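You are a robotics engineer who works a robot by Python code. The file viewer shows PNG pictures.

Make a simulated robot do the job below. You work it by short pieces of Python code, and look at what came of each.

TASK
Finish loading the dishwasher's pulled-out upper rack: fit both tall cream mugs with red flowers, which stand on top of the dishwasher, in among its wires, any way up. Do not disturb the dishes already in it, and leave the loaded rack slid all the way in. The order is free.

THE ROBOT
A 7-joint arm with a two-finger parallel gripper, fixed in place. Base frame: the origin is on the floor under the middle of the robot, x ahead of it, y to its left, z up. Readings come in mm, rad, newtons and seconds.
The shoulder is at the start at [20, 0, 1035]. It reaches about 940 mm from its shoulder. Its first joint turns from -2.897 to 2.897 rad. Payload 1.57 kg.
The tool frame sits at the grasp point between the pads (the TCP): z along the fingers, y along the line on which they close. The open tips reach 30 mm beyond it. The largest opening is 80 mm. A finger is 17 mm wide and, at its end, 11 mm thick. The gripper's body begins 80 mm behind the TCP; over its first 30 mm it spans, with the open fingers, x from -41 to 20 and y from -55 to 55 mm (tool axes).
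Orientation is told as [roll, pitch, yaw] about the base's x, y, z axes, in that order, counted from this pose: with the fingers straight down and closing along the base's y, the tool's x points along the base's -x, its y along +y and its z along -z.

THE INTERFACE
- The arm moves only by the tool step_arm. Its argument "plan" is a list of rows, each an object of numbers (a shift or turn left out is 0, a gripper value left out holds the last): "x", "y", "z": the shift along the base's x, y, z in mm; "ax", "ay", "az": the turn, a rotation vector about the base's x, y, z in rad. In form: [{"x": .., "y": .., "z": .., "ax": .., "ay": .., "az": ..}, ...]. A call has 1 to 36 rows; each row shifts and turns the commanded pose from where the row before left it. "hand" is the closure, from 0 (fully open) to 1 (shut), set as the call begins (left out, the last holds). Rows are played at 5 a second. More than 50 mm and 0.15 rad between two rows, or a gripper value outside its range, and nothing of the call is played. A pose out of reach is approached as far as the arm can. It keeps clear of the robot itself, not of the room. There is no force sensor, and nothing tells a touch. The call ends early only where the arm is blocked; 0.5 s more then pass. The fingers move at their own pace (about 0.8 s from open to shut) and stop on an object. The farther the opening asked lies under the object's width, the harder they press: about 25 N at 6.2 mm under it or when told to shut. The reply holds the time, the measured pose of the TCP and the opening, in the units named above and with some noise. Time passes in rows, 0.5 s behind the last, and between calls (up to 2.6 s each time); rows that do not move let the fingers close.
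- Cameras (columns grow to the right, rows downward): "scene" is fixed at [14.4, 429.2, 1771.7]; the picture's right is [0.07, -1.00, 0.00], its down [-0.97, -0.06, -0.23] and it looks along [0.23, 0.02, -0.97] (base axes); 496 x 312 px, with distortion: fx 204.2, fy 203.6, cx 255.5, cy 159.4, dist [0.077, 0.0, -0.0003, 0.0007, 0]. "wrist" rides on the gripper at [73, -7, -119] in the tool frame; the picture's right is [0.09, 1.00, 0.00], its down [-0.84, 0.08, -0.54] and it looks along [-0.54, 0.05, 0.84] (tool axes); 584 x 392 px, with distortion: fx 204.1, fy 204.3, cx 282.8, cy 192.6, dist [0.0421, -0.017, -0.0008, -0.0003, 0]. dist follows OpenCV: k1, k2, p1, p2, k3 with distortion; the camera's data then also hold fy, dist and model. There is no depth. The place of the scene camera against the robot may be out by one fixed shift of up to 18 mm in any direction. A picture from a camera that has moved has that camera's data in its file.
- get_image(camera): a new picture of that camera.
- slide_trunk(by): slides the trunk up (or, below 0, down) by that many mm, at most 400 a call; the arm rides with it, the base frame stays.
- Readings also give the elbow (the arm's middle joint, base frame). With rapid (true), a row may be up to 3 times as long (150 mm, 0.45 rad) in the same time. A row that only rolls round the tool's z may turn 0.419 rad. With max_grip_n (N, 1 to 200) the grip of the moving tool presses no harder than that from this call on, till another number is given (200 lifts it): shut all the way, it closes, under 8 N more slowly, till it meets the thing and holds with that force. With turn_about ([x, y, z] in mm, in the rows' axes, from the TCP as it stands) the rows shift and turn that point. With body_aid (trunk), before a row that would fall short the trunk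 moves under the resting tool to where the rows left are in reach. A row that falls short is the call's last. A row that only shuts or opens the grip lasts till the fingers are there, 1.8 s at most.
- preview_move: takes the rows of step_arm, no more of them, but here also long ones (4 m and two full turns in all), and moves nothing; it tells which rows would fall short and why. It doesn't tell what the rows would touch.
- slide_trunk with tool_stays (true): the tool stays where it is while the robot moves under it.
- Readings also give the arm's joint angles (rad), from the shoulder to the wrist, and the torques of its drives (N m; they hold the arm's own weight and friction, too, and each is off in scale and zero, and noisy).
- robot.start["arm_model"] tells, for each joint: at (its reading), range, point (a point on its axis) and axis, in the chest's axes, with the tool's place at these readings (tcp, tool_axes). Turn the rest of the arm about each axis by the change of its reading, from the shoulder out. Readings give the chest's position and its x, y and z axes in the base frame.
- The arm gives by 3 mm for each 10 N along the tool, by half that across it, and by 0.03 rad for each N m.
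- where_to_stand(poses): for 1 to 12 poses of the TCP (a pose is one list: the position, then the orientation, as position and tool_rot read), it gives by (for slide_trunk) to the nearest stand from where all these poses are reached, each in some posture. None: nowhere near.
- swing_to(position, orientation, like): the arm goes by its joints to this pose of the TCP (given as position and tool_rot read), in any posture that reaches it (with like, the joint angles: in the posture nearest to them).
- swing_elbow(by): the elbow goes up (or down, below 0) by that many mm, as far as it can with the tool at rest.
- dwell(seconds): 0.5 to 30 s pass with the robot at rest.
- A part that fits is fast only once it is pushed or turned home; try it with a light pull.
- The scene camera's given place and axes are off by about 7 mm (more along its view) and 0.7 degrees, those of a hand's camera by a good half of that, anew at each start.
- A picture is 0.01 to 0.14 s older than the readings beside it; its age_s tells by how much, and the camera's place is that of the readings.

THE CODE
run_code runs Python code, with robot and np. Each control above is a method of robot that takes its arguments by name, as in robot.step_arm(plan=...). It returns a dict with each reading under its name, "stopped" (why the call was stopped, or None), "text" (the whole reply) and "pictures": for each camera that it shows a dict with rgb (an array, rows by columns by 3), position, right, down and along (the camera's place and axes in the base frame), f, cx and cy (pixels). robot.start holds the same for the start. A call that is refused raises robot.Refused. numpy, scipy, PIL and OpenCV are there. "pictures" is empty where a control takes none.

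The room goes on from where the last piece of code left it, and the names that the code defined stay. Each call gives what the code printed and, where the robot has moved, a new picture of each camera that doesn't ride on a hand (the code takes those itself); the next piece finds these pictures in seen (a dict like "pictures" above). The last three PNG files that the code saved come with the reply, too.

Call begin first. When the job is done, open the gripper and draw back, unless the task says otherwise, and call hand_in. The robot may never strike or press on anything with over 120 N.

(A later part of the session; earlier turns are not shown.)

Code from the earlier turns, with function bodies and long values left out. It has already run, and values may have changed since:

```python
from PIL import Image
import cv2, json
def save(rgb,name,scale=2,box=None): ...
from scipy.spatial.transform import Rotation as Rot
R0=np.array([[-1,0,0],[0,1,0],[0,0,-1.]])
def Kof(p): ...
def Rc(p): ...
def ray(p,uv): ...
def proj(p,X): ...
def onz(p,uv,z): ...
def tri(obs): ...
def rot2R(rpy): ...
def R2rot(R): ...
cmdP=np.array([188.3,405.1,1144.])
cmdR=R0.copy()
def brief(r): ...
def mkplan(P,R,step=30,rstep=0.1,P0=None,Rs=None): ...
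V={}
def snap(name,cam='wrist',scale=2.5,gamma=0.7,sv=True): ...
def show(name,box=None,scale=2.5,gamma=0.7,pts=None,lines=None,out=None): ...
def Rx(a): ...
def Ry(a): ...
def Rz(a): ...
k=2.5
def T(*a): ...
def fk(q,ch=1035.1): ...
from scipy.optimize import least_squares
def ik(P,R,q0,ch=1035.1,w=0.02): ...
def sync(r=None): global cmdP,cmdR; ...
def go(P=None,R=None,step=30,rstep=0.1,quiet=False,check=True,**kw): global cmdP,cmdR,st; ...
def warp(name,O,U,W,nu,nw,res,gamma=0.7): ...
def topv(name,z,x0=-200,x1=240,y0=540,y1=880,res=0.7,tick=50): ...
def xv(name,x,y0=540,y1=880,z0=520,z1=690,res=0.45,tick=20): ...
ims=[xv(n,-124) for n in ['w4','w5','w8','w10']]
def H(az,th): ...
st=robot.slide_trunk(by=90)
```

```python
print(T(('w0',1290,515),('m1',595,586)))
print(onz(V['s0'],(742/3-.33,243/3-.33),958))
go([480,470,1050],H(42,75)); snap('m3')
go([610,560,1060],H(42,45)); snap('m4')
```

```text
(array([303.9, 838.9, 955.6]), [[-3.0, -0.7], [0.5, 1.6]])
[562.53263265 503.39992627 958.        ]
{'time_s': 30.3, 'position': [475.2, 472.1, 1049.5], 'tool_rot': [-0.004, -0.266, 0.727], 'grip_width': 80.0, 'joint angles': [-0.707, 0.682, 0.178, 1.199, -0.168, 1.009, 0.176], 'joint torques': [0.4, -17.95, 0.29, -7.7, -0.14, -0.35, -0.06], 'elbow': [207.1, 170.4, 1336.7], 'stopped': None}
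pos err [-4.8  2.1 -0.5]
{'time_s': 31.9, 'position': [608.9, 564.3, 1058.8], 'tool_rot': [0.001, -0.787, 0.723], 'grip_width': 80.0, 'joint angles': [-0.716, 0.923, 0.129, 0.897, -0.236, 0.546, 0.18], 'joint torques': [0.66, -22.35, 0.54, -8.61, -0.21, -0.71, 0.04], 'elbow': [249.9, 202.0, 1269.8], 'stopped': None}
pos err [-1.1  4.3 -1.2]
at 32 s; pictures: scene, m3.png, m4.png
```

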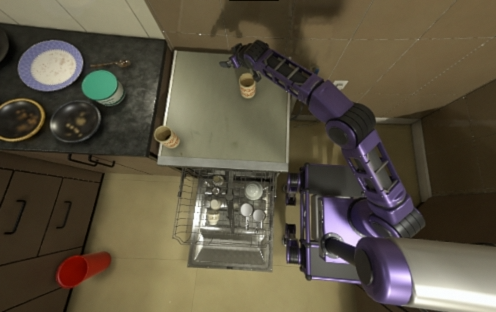

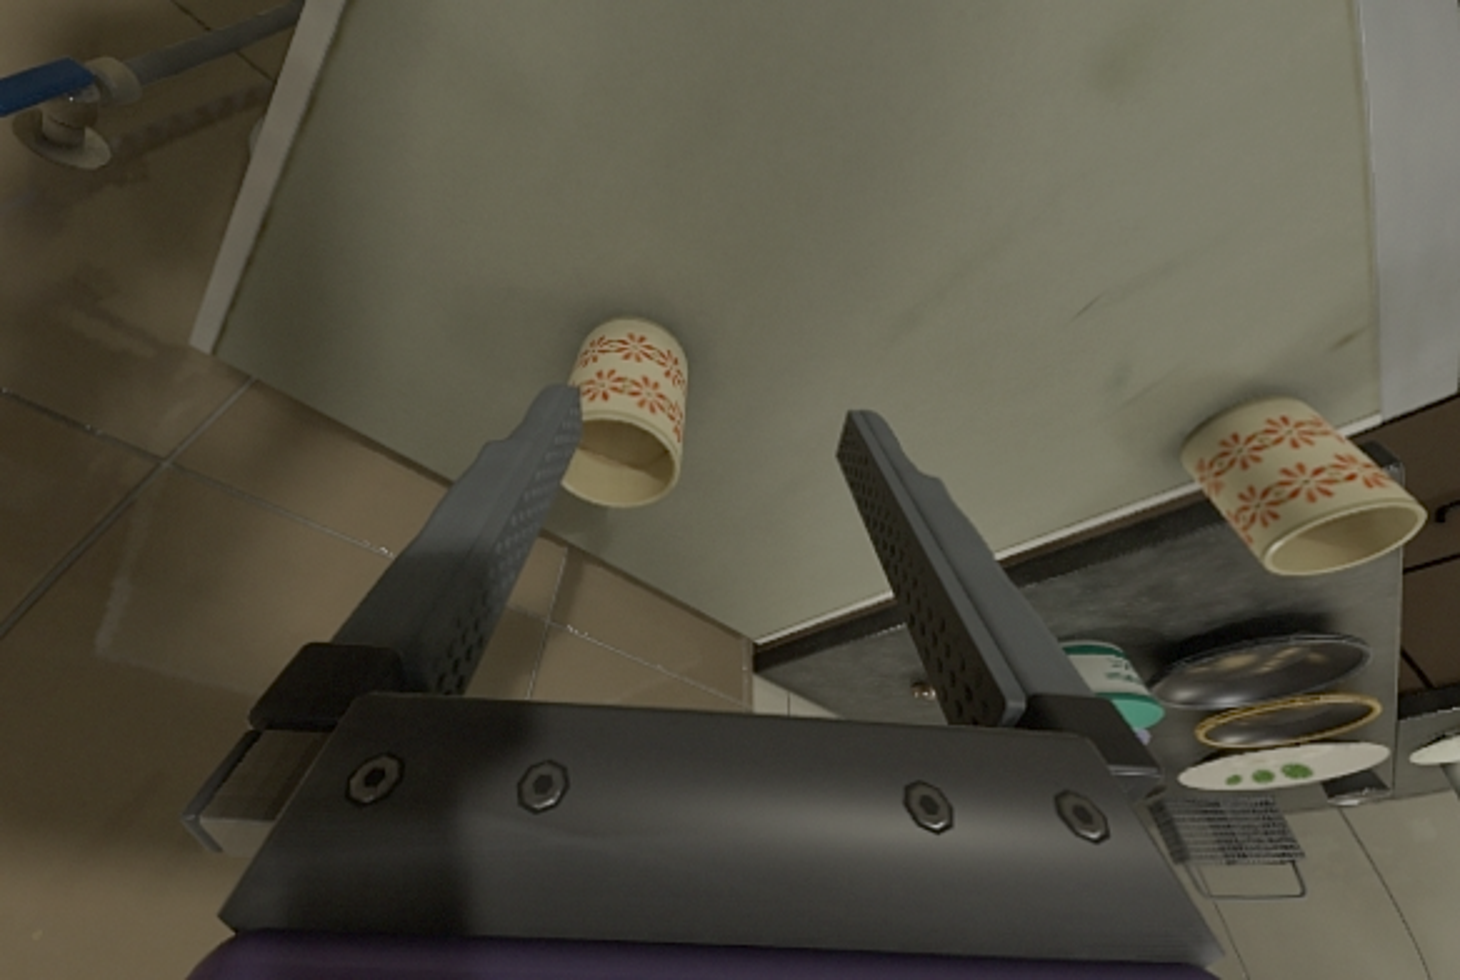

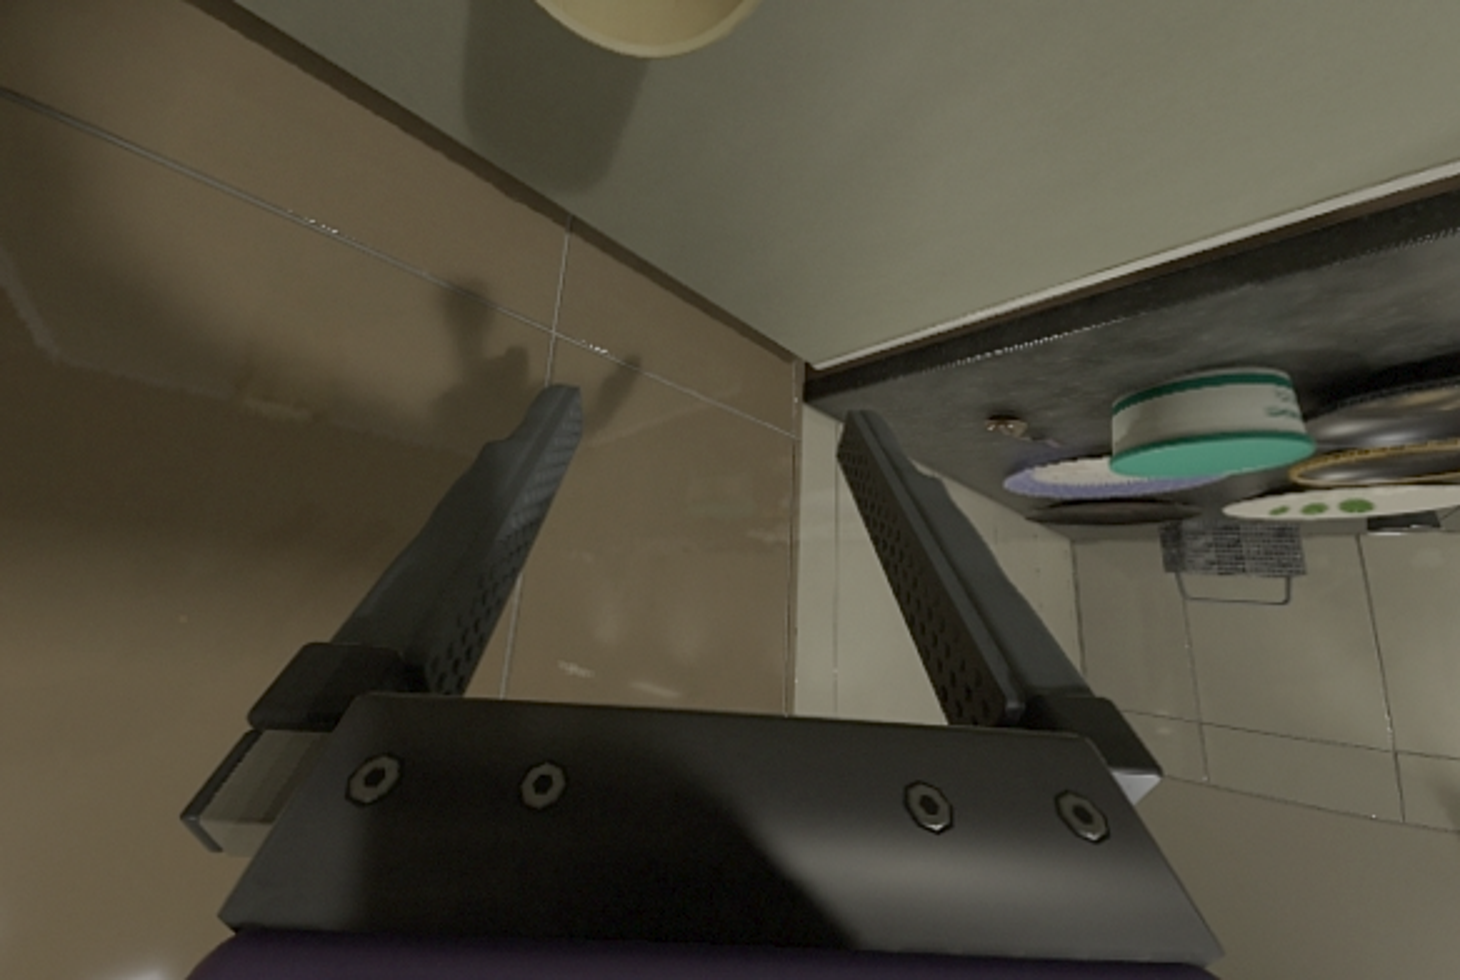

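```python
go([480,425,1060],H(42.7,60)); snap('m5')
go([495,438,1000],H(42.7,50)); snap('m6')
```

```text
{'time_s': 33.7, 'position': [478.3, 424.3, 1060.9], 'tool_rot': [-0.001, -0.53, 0.739], 'grip_width': 80.0, 'joint angles': [-0.609, 0.447, 0.188, 1.625, -0.171, 0.552, 0.138], 'joint torques': [-0.21, -15.56, 0.81, -8.1, 0.05, -0.49, -0.1], 'elbow': [167.7, 113.8, 1389.5], 'stopped': None}
{'time_s': 34.7, 'position': [494.3, 440.4, 1001.7], 'tool_rot': [0.003, -0.705, 0.737], 'grip_width': 80.0, 'joint angles': [-0.693, 0.527, 0.075, 1.754, -0.246, 0.162, 0.232], 'joint torques': [0.57, -16.8, 0.45, -6.81, 0.03, -0.71, -0.06], 'elbow': [176.6, 141.4, 1373.8], 'stopped': None}
at 35 s; pictures: scene, m5.png, m6.png
```

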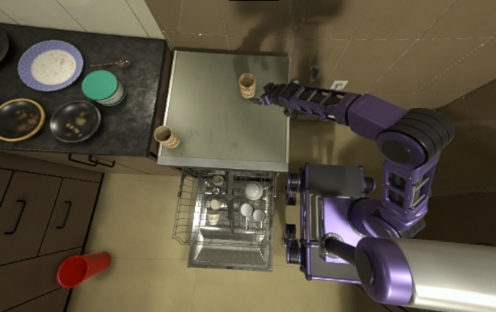

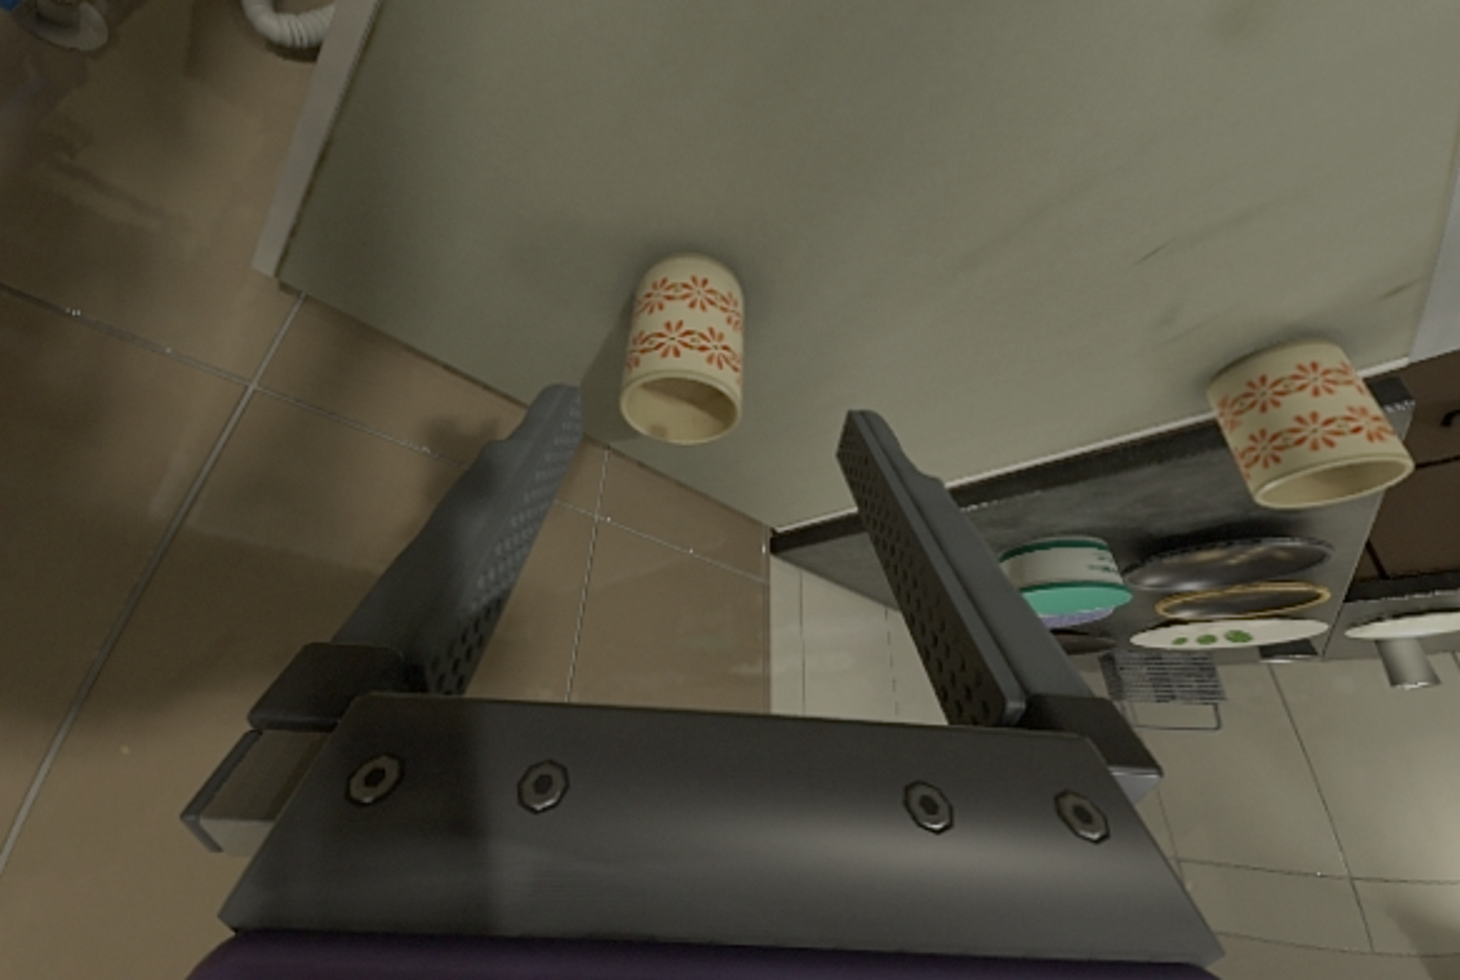

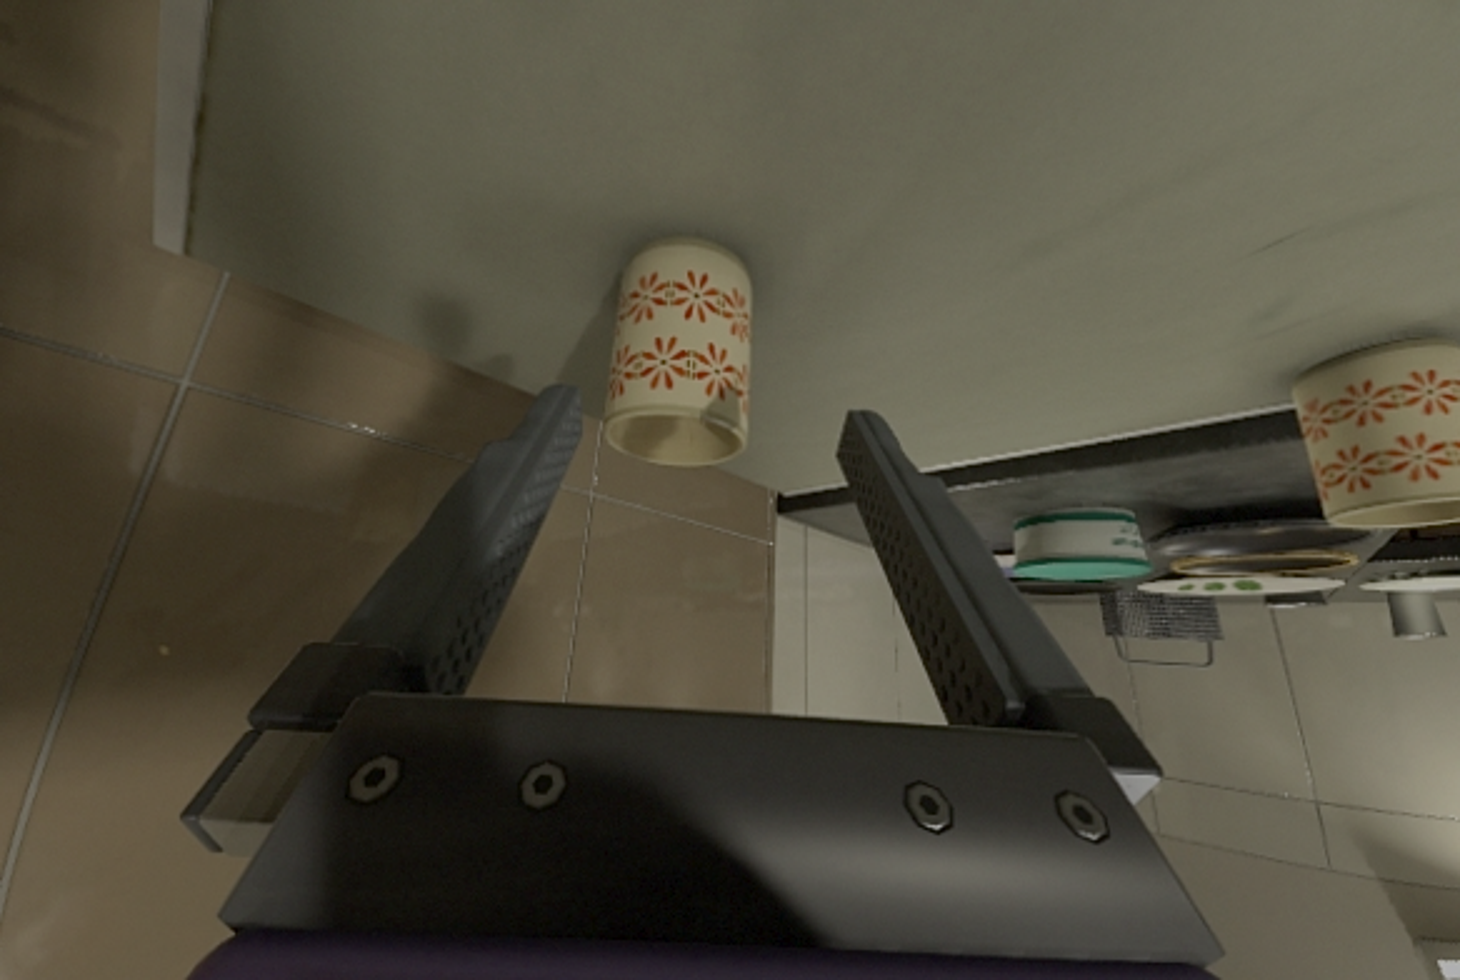

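```python
def U(u,v): return ((u-.75)/k,(v-.75)/k)
th_=np.linspace(0,2*np.pi,361)
def circ(c,r,z): return np.c_[c[0]+r*np.cos(th_),c[1]+r*np.sin(th_),np.full_like(th_,z)]
def dist2poly(P,q):
    a=P[:-1];b=P[1:];d=b-a;t=np.clip(((q-a)*d).sum(1)/(d*d).sum(1),0,1);return np.linalg.norm(a+d*t[:,None]-q,axis=1).min()
def fitrim(obs,x0,fixr=None):
    def f(x):
        out=[]
        for n,pts in obs.items():
            P=proj(V[n],circ(x[:2],x[3] if fixr is None else fixr,x[2])).astype(np.float32)
            out+= [cv2.pointPolygonTest(P.reshape(-1,1,2),tuple(map(float,U(*q))),True) for q in pts]
        return np.array(out)
    s=least_squares(f,x0,diff_step=1e-4,x_scale=1);return s.x.round(1),s.fun.round(1)
obsB={'m6':[(604,430),(747,438),(680,465),(630,457),(725,459)],'m5':[(620,403),(742,408),(685,444),(645,435),(722,436)],
'm3':[(681,462),(618,506),(580,496),(660,497)],'m4':[(650,56),(540,3),(757,3),(595,43),(710,43)],'m2':[(594,596),(552,618),(515,610)],'w0':[(812,706),(741,700)]}
print(fitrim(obsB,[565,503,955,36]))
obsA={'w0':[(1347,500),(1260,556),(1231,537),(1310,545)],'m1':[(555,581),(635,590),(600,608)],'m3':[(1426,514),(1300,574),(1263,562),(1370,562)],'m5':[(1414,465),(1253,497),(1300,506),(1370,493)],'m2':[(1103,650),(1080,669)]}
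print(fitrim(obsA,[303,838,955,36]))
p=V['m6'];Rt=rot2R(p['rot'])
for y in(-40,40):
    for x in (8.5,-8.5):
        print(x,y,proj(p,p['tcp']+Rt@np.array([x,y,30]))*k+.75)
print('back corner',T(('m2',681,708),('m3',755,641),('m4',815,366),('m5',776,528),('m6',779,495)))
print('back corner2',T(('m2',234,483),('m3',190,343),('m5',253,267),('m6',153,246)))
print('front corner',T(('w0',1334,334),('w1',1034,461),('m1',726,523),('m2',1153,548)))
print('spot',T(('w0',1174,386),('m1',648,468),('m2',1058,515),('m3',1350,338),('m5',1400,291)))
show('m6',box=(200,80,380,210),scale=7,out='z')
```

```text
(array([585.4, 507.9, 949.6,  36.9]), array([ 0.8, -1.1,  0.3, -0.2,  0.9,  0.1, -0.3,  0. , -0.1,  0.5, -0.2,
       -1. , -0.9, -0.6,  0.1,  0.1,  1.3, -0.5,  0.6, -1.3, -0.8, -1.1,
       -1.2,  0.8]))
(array([307.7, 849.6, 951.2,  38.1]), array([-0.2, -0.8,  0.8, -2.4, -1.2,  0.8,  1.4,  0.7,  0.8,  0.7, -0.9,
       -1.1, -0.2,  2. ,  1.3, -0.1, -0.5]))
Traceback (most recent call last):
  File "code13", line 20, in <module>
    p=V['m6'];Rt=rot2R(p['rot'])
                 ~~~~~^^^^^^^^^^
  File "code2", line 29, in rot2R
    def rot2R(rpy): return Rot.from_euler('xyz',rpy).as_matrix()@R0
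                           ~~~~~~~~~~~~~~^^^^^^^^^^^
ValueError: Expected `angles` to be at most 2-dimensional with width equal to number of axes specified, got () for shape
at 35 s; pictures: none, as the robot has not moved
```

```python
r=robot.get_image(camera='wrist'); print(r.keys(), r['text'])
p=V['m6'];Rt=rot2R(st['tool_rot']);tp=np.array(st['position'])
print(Rt.T@(p['position']-tp), Rt.T@Rc(p))
Rt0=rot2R(robot.start['tool_rot']);print(Rt0.T@(V['w0']['position']-np.array(robot.start['position'])), Rt0.T@Rc(V['w0']))
for y in(-40,40):
    for x in (8.5,-8.5):
        print(x,y,proj(p,tp+Rt@np.array([x,y,30]))*k+.75)
print('back corner',T(('m2',681,708),('m3',755,641),('m4',815,366),('m5',776,528),('m6',779,495)))
print('back corner2',T(('m2',234,483),('m3',190,343),('m5',253,267),('m6',153,246)))
print('front corner',T(('w0',1334,334),('w1',1034,461),('m1',726,523),('m2',1153,548)))
print('spot',T(('w0',1174,386),('m1',648,468),('m2',1058,515),('m3',1350,338),('m5',1400,291)))
show('m6',box=(200,80,380,210),scale=7,out='z')
```

```text
dict_keys(['stopped', 'text', 'taken', 'pictures']) taken
[  74.11388991   -6.05989416 -119.67066894] [[ 9.21089497e-02 -8.37375332e-01 -5.38812114e-01]
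 [ 9.95748579e-01  7.70013179e-02  5.05525969e-02]
 [-8.42254695e-04 -5.41177744e-01  8.40907807e-01]]
[  71.70746415   -7.30709257 -121.2073677 ] [[ 9.19135477e-02 -8.35833365e-01 -5.41234224e-01]
 [ 9.95766798e-01  7.74889251e-02  4.94363233e-02]
 [ 6.19129787e-04 -5.43486939e-01  8.39417396e-01]]
8.5 -40 [579.33285644 390.0139784 ]
-8.5 -40 [581.7063266  438.38005051]
8.5 40 [831.9872954  411.69486226]
-8.5 40 [820.62476965 457.71247656]
back corner (array([802.2, 900.3, 849.5]), [[-0.3, -0.7], [0.2, -0.2], [-0.7, 0.1], [-0.3, 1.1], [1.0, -0.3]])
back corner2 (array([795.2, 301.4, 853.8]), [[-1.2, -0.9], [-0.2, -0.4], [0.8, 0.7], [1.7, 1.1]])
front corner (array([194.3, 900.1, 856. ]), [[0.1, -1.0], [-1.3, -0.2], [0.5, 1.5], [-1.3, -0.1]])
spot (array([247.2, 794.5, 857.2]), [[-2.2, -0.8], [0.4, 1.1], [-0.5, -0.6], [0.4, -0.1], [-0.2, 1.9]])
at 35 s; pictures: z.png
```

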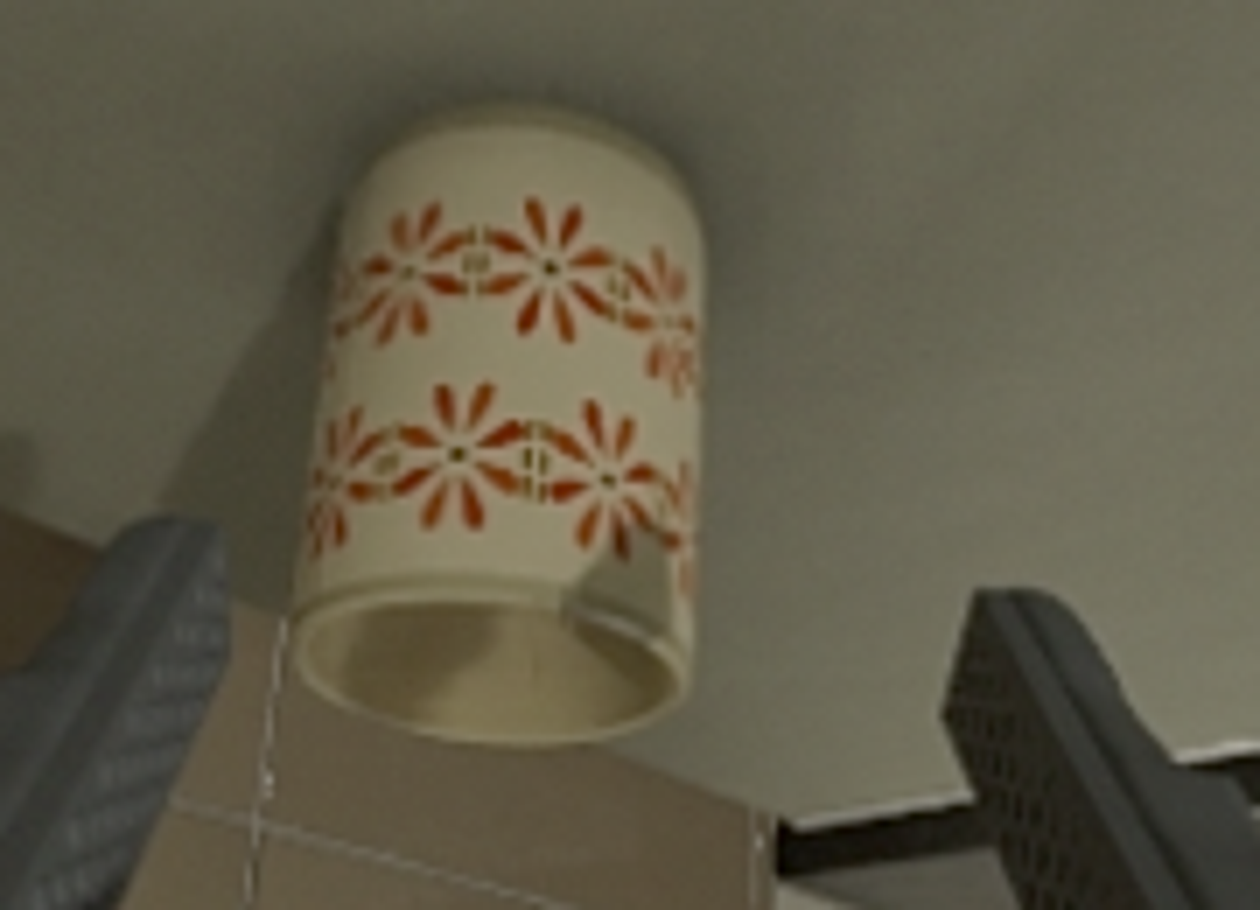

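```python
TR=[
[('m2',681,708),('m3',755,641),('m4',815,366),('m5',776,528),('m6',779,495)],
[('m2',234,483),('m3',190,343),('m5',253,267),('m6',153,246)],
[('w0',1334,334),('w1',1034,461),('m1',726,523),('m2',1153,548)],
[('w0',572,265),('w1',342,405)],
[('w0',1174,386),('m1',648,468),('m2',1058,515),('m3',1350,338),('m5',1400,291)],
[('w2',958,350),('w3',1008,338),('w4',1041,178),('w5',963,150),('w6',962,274),('w7',704,250),('w10',808,398),('w11',1286,178),('m1',1013,320)],
[('w3',721,544),('w4',733,425),('w1',778,211),('w2',754,497),('w5',648,422),('w6',638,505),('w7',311,601),('w8',271,381),('w9',229,137),('w11',749,488),('m1',828,179),('m2',1146,153),('w0',995,77)],
[('w3',714,612),('w4',726,502),('w5',645,505),('w8',306,517),('w9',300,330),('m1',760,196),('m2',1064,204),('w0',966,160),('w1',768,275)],
[('w7',580,276),('w10',682,380),('w11',1025,200),('w8',581,60),('w5',854,229)],
[('w7',579,335),('w8',581,135),('w11',1000,266),('w10',678,430)],
[('w7',686,362),('w8',711,106),('w11',1192,320)],
[('w2',879,213),('w3',885,182),('w4',895,105),('w6',870,63),('w10',661,47)],
[('w2',543,180),('w3',483,139),('w4',480,58),('w5',421,39),('w6',385,4)],
[('m2',203,571),('m3',166,461),('m5',252,387),('m6',185,382),('w0',122,777)],
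[('m3',552,622),('m4',555,334),('m5',598,517),('m6',593,494)],
]
def corr(p,x):
    q=dict(p);R=Rc(p);R2=R@Rot.from_rotvec(x[:3]).as_matrix()
    q['position']=p['position']+R@x[3:6];q['right'],q['down'],q['along']=R2.T;return q
X0=np.array([T(*t)[0] for t in TR])
for t in TR: print(T(*t))
names=sorted({n for t in TR for n,_,_ in t})
def f(x):
    m=x[:6];X=x[6:6+3*len(TR)].reshape(-1,3);e=x[6+3*len(TR):].reshape(-1,6)
    C={n:corr(V[n],m+e[i]) for i,n in enumerate(names)}
    out=[(proj(C[n],X[i])-U(u,v))/0.5 for i,t in enumerate(TR) for n,u,v in t]
    return np.r_[np.concatenate(out),m[:3]/0.007,m[3:]/3.,(e[:,:3]/0.002).ravel(),(e[:,3:]/0.7).ravel()]
x0=np.r_[np.zeros(6),X0.ravel(),np.zeros(6*len(names))]
sc=np.r_[[.01]*3,[3]*3,[3]*X0.size,([.01]*3+[3]*3)*len(names)]
sol=least_squares(f,x0,loss='soft_l1',x_scale=sc,max_nfev=25)
print(sol.x[:6].round(4)); print(sol.x[6:6+X0.size].reshape(-1,3).round(1)); print(np.sqrt(np.diag(np.linalg.inv(sol.jac.T@sol.jac)))[:6])
print(np.median(abs(sol.fun)),np.median(abs(f(x0))))
```

```text
(array([802.2, 900.3, 849.5]), [[-0.3, -0.7], [0.2, -0.2], [-0.7, 0.1], [-0.3, 1.1], [1.0, -0.3]])
(array([795.2, 301.4, 853.8]), [[-1.2, -0.9], [-0.2, -0.4], [0.8, 0.7], [1.7, 1.1]])
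(array([194.3, 900.1, 856. ]), [[0.1, -1.0], [-1.3, -0.2], [0.5, 1.5], [-1.3, -0.1]])
(array([199.6, 302.8, 849. ]), [[0.1, 0.1], [-0.1, -0.1]])
(array([247.2, 794.5, 857.2]), [[-2.2, -0.8], [0.4, 1.1], [-0.5, -0.6], [0.4, -0.1], [-0.2, 1.9]])
(array([-143.3,  852.2,  666.7]), [[-0.8, -0.9], [-1.3, -0.4], [-1.2, 0.1], [-1.5, 0.1], [-0.6, 0.1], [0.5, -1.7], [1.8, -0.1], [-1.6, 1.8], [-1.2, 2.7]])
(array([ 37.7, 670.8, 623.5]), [[-0.4, -1.2], [-0.3, -0.5], [-1.1, -0.7], [-1.5, 0.7], [-0.8, -0.9], [0.5, 0.6], [0.3, -0.9], [0.3, -2.6], [1.7, -1.3], [0.1, 1.4], [-0.5, 2.8], [-1.0, 1.6], [-0.5, 0.5]])
(array([104.9, 670.9, 618.6]), [[-0.4, -0.6], [-0.6, -0.1], [-1.3, -0.6], [-0.5, -1.0], [1.1, -0.9], [0.2, 2.7], [-1.1, 1.5], [-0.1, 0.2], [-1.1, -0.0]])
(array([-123.9,  824.2,  554.1]), [[-0.4, -0.5], [1.2, -0.3], [-0.7, 1.1], [0.9, -0.3], [-1.2, 0.1]])
(array([-88.3, 822.4, 556.4]), [[-0.6, -0.8], [0.2, -0.3], [-0.9, 1.0], [0.8, 0.1]])
(array([-88.2, 847.5, 665.8]), [[0.4, 0.1], [0.7, -1.2], [-1.8, 0.6]])
(array([-388.3,  895.8,  204.4]), [[-0.9, -0.0], [-0.3, -0.1], [0.1, -0.5], [0.7, 0.1], [1.0, 0.9]])
(array([-388.2,  313.1,  194.2]), [[-0.2, -0.2], [-0.3, 0.1], [0.4, 0.1], [-0.3, -0.6], [0.5, 0.7]])
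(array([ 208.4,  356.5, 1198.8]), [[-145.1, -11.0], [72.6, 99.4], [-41.8, 6.4], [35.7, -110.7], [135.0, -42.0]])
(array([861.7, 639. , 903.6]), [[-0.6, -0.2], [1.2, -0.2], [-0.1, 0.3], [-0.2, 0.1]])
[-6.000e-04 -1.100e-03  2.000e-03 -2.408e-01 -6.787e-01  1.281e+00]
[[ 802.7  900.   850.1]
 [ 795.1  301.2  853.5]
 [ 195.2  899.9  856.1]
 [ 198.8  303.   849. ]
 [ 248.5  794.9  856.6]
 [-142.9  852.1  666.5]
 [  37.8  670.5  623.4]
 [ 104.5  671.   618.5]
 [-123.8  823.8  554.4]
 [ -88.4  822.6  556.6]
 [ -87.8  847.3  665.8]
 [-387.8  895.5  204. ]
 [-388.6  312.8  194.5]
 [ 207.5  355.5 1195.9]
 [ 861.7  639.   903.8]]
[0.00304444 0.00287809 0.00249554 1.76304552 1.97921204 1.41627996]
0.43357814942717476 0.27473849025693653
at 35 s; pictures: none, as the robot has not moved
```

```python
TR[13]=[('m2',203,571),('m3',166,461),('m5',252,387),('m6',185,382)]
print(T(*TR[13]))
X0=np.array([T(*t)[0] for t in TR]); names=sorted({n for t in TR for n,_,_ in t})
x0=np.r_[np.zeros(6),X0.ravel(),np.zeros(6*len(names))]
sc=np.r_[[.01]*3,[3]*3,[3]*X0.size,([.01]*3+[3]*3)*len(names)]
sol=least_squares(f,x0,loss='soft_l1',x_scale=sc,max_nfev=60)
print(sol.status,sol.x[:6].round(4)); print(sol.x[6:6+X0.size].reshape(-1,3).round(1)); print(np.sqrt(np.diag(np.linalg.inv(sol.jac.T@sol.jac)))[:6])
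print(np.median(abs(sol.fun)),np.median(abs(f(x0))))
MC=sol.x[:6].copy()
Vraw=dict(V)
e=sol.x[6+X0.size:].reshape(-1,6)
for n in Vraw:
    if n!='s0': V[n]=corr(Vraw[n],MC+(e[names.index(n)] if n in names else 0))
print(fitrim(obsB,[585,508,950,36]));print(fitrim(obsA,[303,838,955,36]))
p=V['m6']
for y in(-40,40):
    for x in (8.5,-8.5):
        print(x,y,proj(p,tp+Rt@np.array([x,y,30]))*k+.75)
```

```text
(array([854. , 328.6, 906.9]), [[-1.2, -0.5], [0.1, 0.5], [1.1, -0.4], [0.4, 0.7]])
2 [-2.3000e-03 -6.5000e-03  1.0000e-04 -1.5030e-01 -7.0480e-01  3.8096e+00]
[[ 798.7  887.9  855.1]
 [ 800.2  300.2  851.8]
 [ 199.1  899.5  851.3]
 [ 200.3  301.5  850.5]
 [ 252.2  797.6  851.9]
 [-141.1  851.4  662.6]
 [  40.7  669.2  618. ]
 [ 108.2  669.6  612.4]
 [-121.8  822.5  551.2]
 [ -86.4  821.5  552.9]
 [ -85.9  846.9  662.2]
 [-392.4  898.2  176.8]
 [-389.4  304.7  182.4]
 [ 856.9  327.5  906.3]
 [ 862.3  636.4  905.1]]
[0.00249607 0.00244377 0.00179871 1.34396887 1.64494647 1.31734578]
0.27607398496465607 0.26392498804140274
(array([588.5, 509.1, 948.6,  36.9]), array([ 0.9, -0.8, -0.1, -0.5,  0.7, -0.2,  0.1, -0.1, -0.4,  0.6,  0.2,
       -0.3, -0.5,  0.3, -0.2,  0.7,  0.3, -0.4, -0.2, -0.3,  0.3, -0.7,
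        0.3, -0.9]))
(array([313.1, 848.3, 948.5,  37.2]), array([ 0.3,  0.4, -0. , -1. , -0.1, -0.2,  0.1,  0.3,  0.4,  0.1, -1. ,
       -0.4, -0.1,  0.5,  0. ,  0.2,  0.1]))
8.5 -40 [579.47419125 388.12045525]
-8.5 -40 [582.08669534 437.59672365]
8.5 40 [838.36456196 410.1596449 ]
-8.5 40 [826.48093    457.31709655]
at 35 s; pictures: none, as the robot has not moved
```

```python
def snap(name,cam='wrist',scale=2.5,gamma=0.7,sv=True):
    r=robot.get_image(camera=cam); p=r['pictures'][cam]; Vraw[name]=p
    if cam=='wrist': p=corr(p,MC)
    p['tcp']=np.array(st['position']);p['rot']=st['tool_rot']; V[name]=p
    if sv: show(name,scale=scale,gamma=gamma)
    return p
st=robot.slide_trunk(by=-70,tool_stays=True); sync(); brief(st)
B=np.array([588.5,509.1]); azB=41.8; dB=np.array([np.cos(np.radians(azB)),np.sin(np.radians(azB))])
go([*(B-90*dB),920],H(azB,50),step=20); 
st=robot.dwell(seconds=0.5);brief(st)
snap('b1',sv=False); show('b1',box=(170,60,400,260),scale=5,lines=[circ(B,37,948.6),circ(B,37,851)])
```

```text
{'time_s': 36.4, 'position': [493.8, 440.6, 1001.9], 'tool_rot': [0.002, -0.703, 0.739], 'grip_width': 80.0, 'joint angles': [-0.635, 0.435, 0.152, 1.688, -0.215, 0.325, 0.188], 'joint torques': [0.07, -14.38, 0.11, -7.69, -0.15, -0.79, -0.05], 'elbow': [162.5, 115.8, 1323.5], 'stopped': None}
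{'time_s': 37.9, 'position': [523.5, 448.7, 917.4], 'tool_rot': [-0.005, -0.7, 0.736], 'grip_width': 80.0, 'joint angles': [-0.665, 0.616, 0.087, 1.648, -0.243, 0.187, 0.208], 'joint torques': [0.91, -16.76, 0.07, -7.47, -0.11, -0.61, -0.03], 'elbow': [206.1, 147.8, 1285.9], 'stopped': None}
{'time_s': 38.4, 'position': [523.6, 448.3, 917.1], 'tool_rot': [-0.007, -0.698, 0.735], 'grip_width': 80.0, 'joint angles': [-0.667, 0.616, 0.086, 1.648, -0.243, 0.187, 0.208], 'joint torques': [0.16, -17.35, 0.62, -6.89, -0.04, -0.74, -0.01], 'elbow': [206.1, 147.8, 1285.9], 'stopped': None}
at 38 s; pictures: scene, b1.png
```

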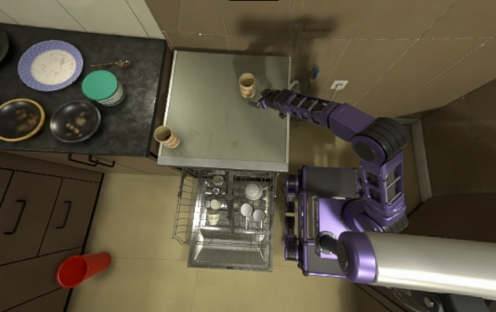

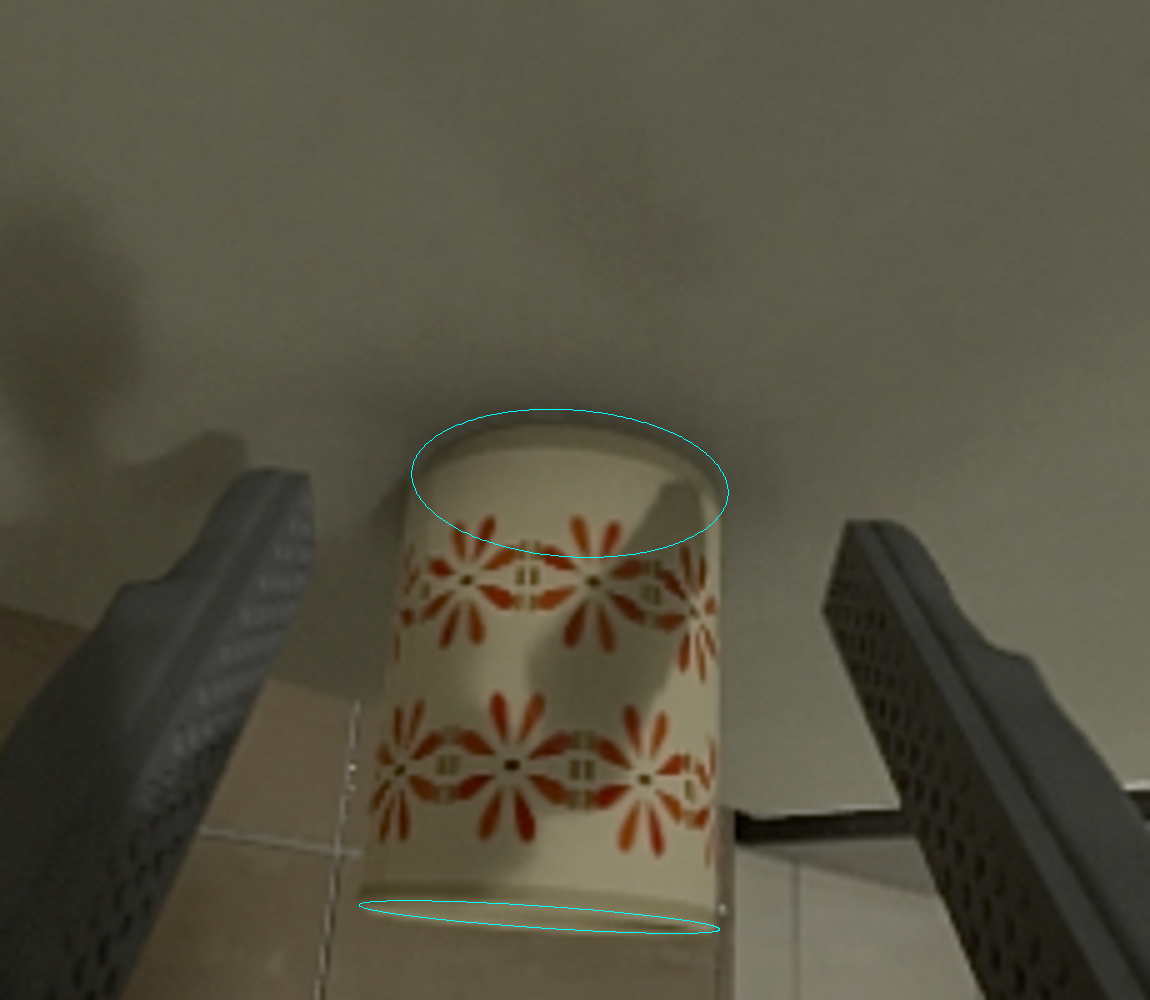

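```python
def meas(n=2):
    global st
    Ps=[];Rs=[]
    for i in range(n):
        st=robot.dwell(seconds=0.5); Ps.append(st['position']);Rs.append(rot2R(st['tool_rot']))
    return np.mean(Ps,0),Rot.from_matrix(np.array(Rs)).mean().as_matrix()
def fine(P,R,step=15,**kw):
    # relative move from the measured pose
    global cmdP,cmdR
    cmdP,cmdR=meas(2)
    go(P,R,step=step,quiet=True,**kw)
    p,r=meas(1); print('at',p.round(1),'err',(p-np.array(P)).round(1),Rot.from_matrix(r@R.T).as_rotvec().round(3),'grip',st['grip_width'],'q',st['joint angles'],'tq',st['joint torques'])
def intool(X): return (rot2R(st['tool_rot']).T@(np.array(X)-np.array(st['position']))).round(1)
fine([*(B-48*dB),918],H(azB,50))
print(intool([*B,918]))
snap('b2',sv=False); show('b2',box=(170,90,400,290),scale=5,lines=[circ(B,37,948.6),circ(B,37,851)])
```

```text
at [551.3 477.3 918.8] err [-1.4  0.2  0.8] [0.005 0.008 0.004] grip 80.0 q [-0.651, 0.712, 0.12, 1.47, -0.232, 0.274, 0.188] tq [0.61, -18.89, 0.79, -7.51, -0.08, -0.74, -0.07]
[-37.1  -1.3  31.9]
at 41 s; pictures: scene, b2.png
```

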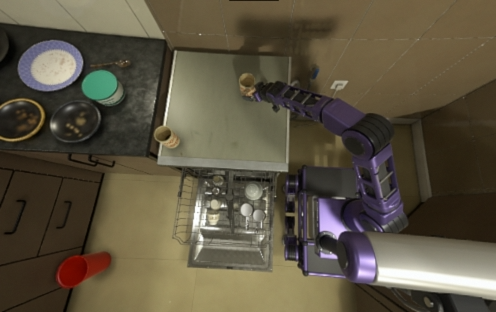

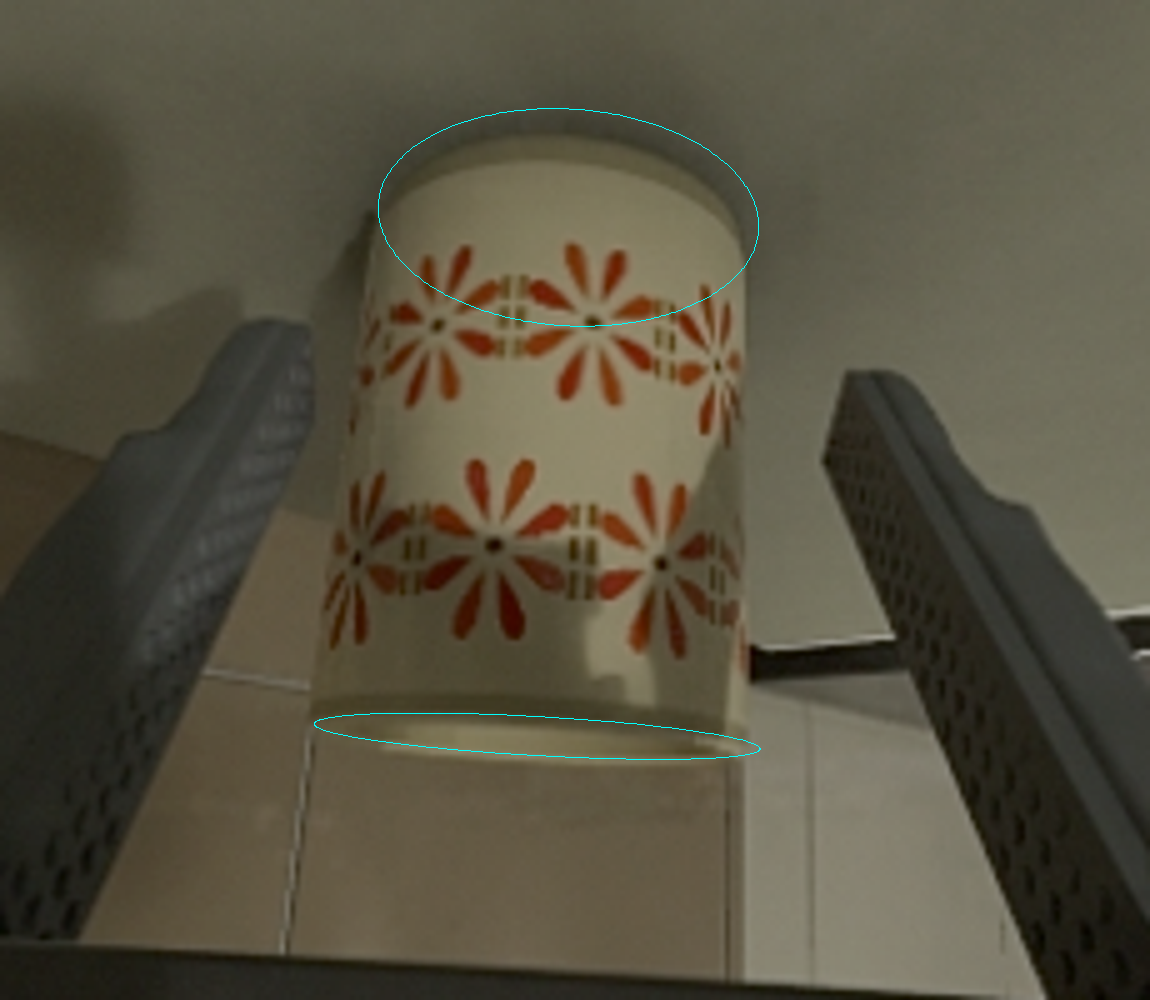

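```python
nB=np.array([-dB[1],dB[0]])
go(cmdP+[*(-2.7*nB),0],quiet=True)
go(cmdP+[*(22*dB),0],step=8)
print(intool([*B,918]))
snap('b3',sv=False); show('b3',box=(170,90,400,290),scale=5,lines=[circ(B,37,948.6),circ(B,37,851)])
```

```text
{'time_s': 42.5, 'position': [569.8, 491.6, 919.1], 'tool_rot': [0.008, -0.696, 0.725], 'grip_width': 80.0, 'joint angles': [-0.642, 0.771, 0.136, 1.36, -0.23, 0.326, 0.169], 'joint torques': [0.37, -20.04, 0.52, -7.8, -0.15, -0.75, 0.0], 'elbow': [237.2, 172.0, 1247.0], 'stopped': None}
[-18.9   0.6  17.3]
at 42 s; pictures: scene, b3.png
```

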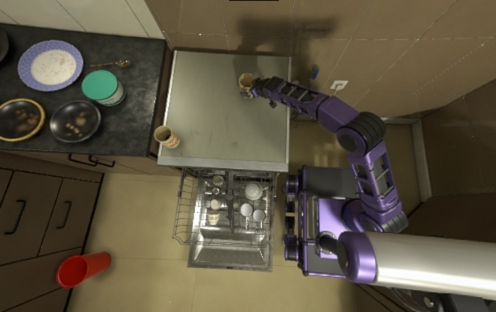

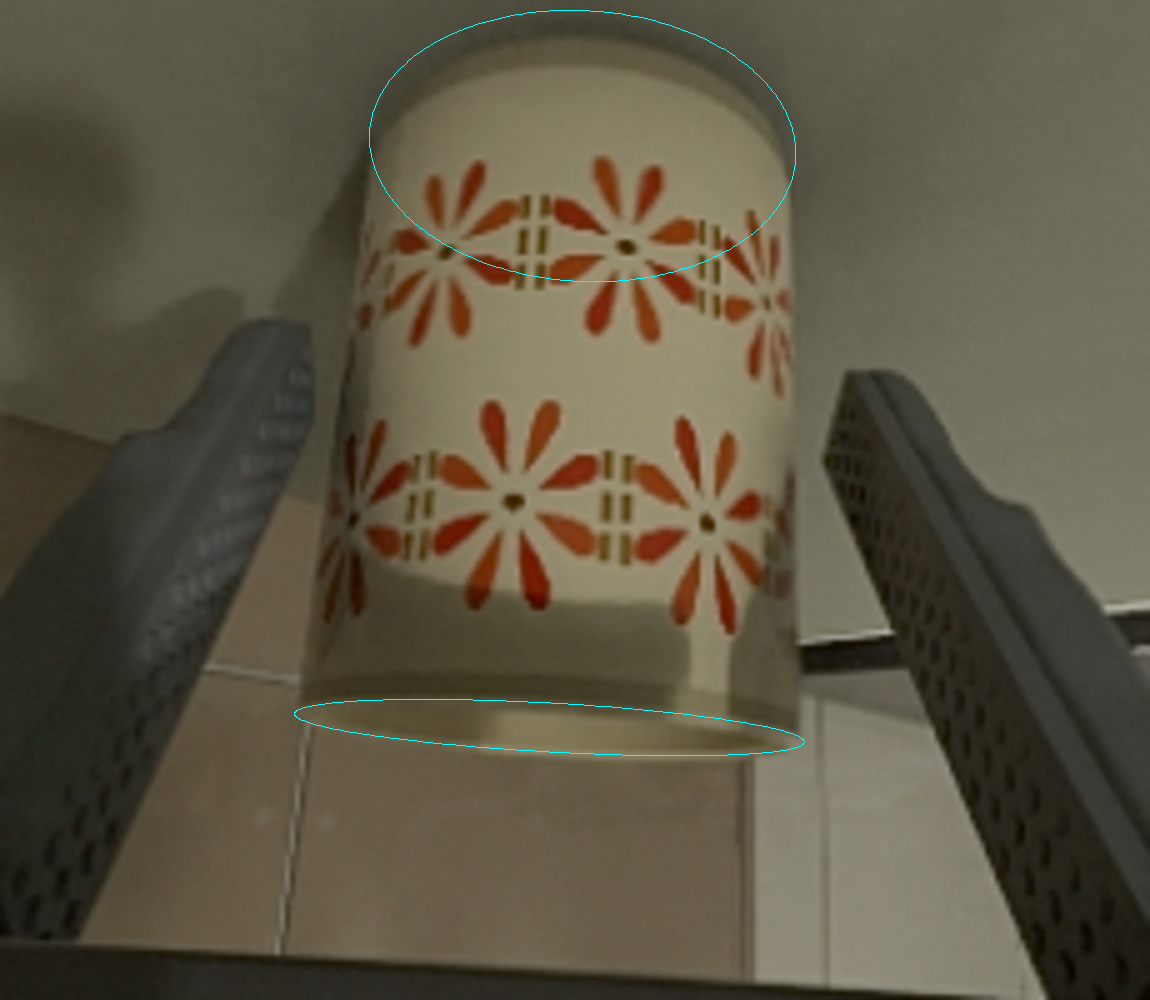

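```python
go(cmdP+[*(25*dB),0],step=8)
print(intool([*B,918]))
st=robot.step_arm(plan=[{}]*6,hand=1.0,max_grip_n=24); brief(st)
gP,gR=meas(2); print(gP,st['grip_width'])
snap('b4',sv=False); show('b4',box=(150,50,420,290),scale=4,lines=[circ(B,37,948.6),circ(B,37,851)])
go(cmdP+[0,0,50],step=10)
snap('b5',sv=False); show('b5',box=(150,50,420,290),scale=4)
```

```text
{'time_s': 43.7, 'position': [585.8, 508.9, 919.6], 'tool_rot': [0.008, -0.696, 0.725], 'grip_width': 80.0, 'joint angles': [-0.644, 0.84, 0.148, 1.227, -0.229, 0.391, 0.155], 'joint torques': [0.8, -21.06, 1.01, -7.46, -0.06, -0.79, -0.03], 'elbow': [249.2, 178.1, 1223.7], 'stopped': None}
pos err [-3.8  2.5  1.6]
[-0.6 -1.7  2.6]
{'time_s': 45.2, 'position': [586.0, 508.7, 919.9], 'tool_rot': [0.012, -0.695, 0.723], 'grip_width': 72.2, 'joint angles': [-0.642, 0.84, 0.148, 1.229, -0.227, 0.389, 0.154], 'joint torques': [0.15, -20.2, 0.54, -7.96, -0.11, -0.7, -0.05], 'elbow': [249.2, 178.1, 1223.7], 'stopped': None}
[586.  508.7 919.9] 72.2
{'time_s': 47.5, 'position': [586.9, 507.3, 970.0], 'tool_rot': [0.01, -0.695, 0.723], 'grip_width': 72.2, 'joint angles': [-0.632, 0.791, 0.173, 1.171, -0.215, 0.499, 0.133], 'joint torques': [0.72, -21.7, 1.57, -9.61, 0.02, -0.87, -0.09], 'elbow': [242.7, 171.9, 1240.4], 'stopped': None}
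at 48 s; pictures: scene, b4.png, b5.png
```

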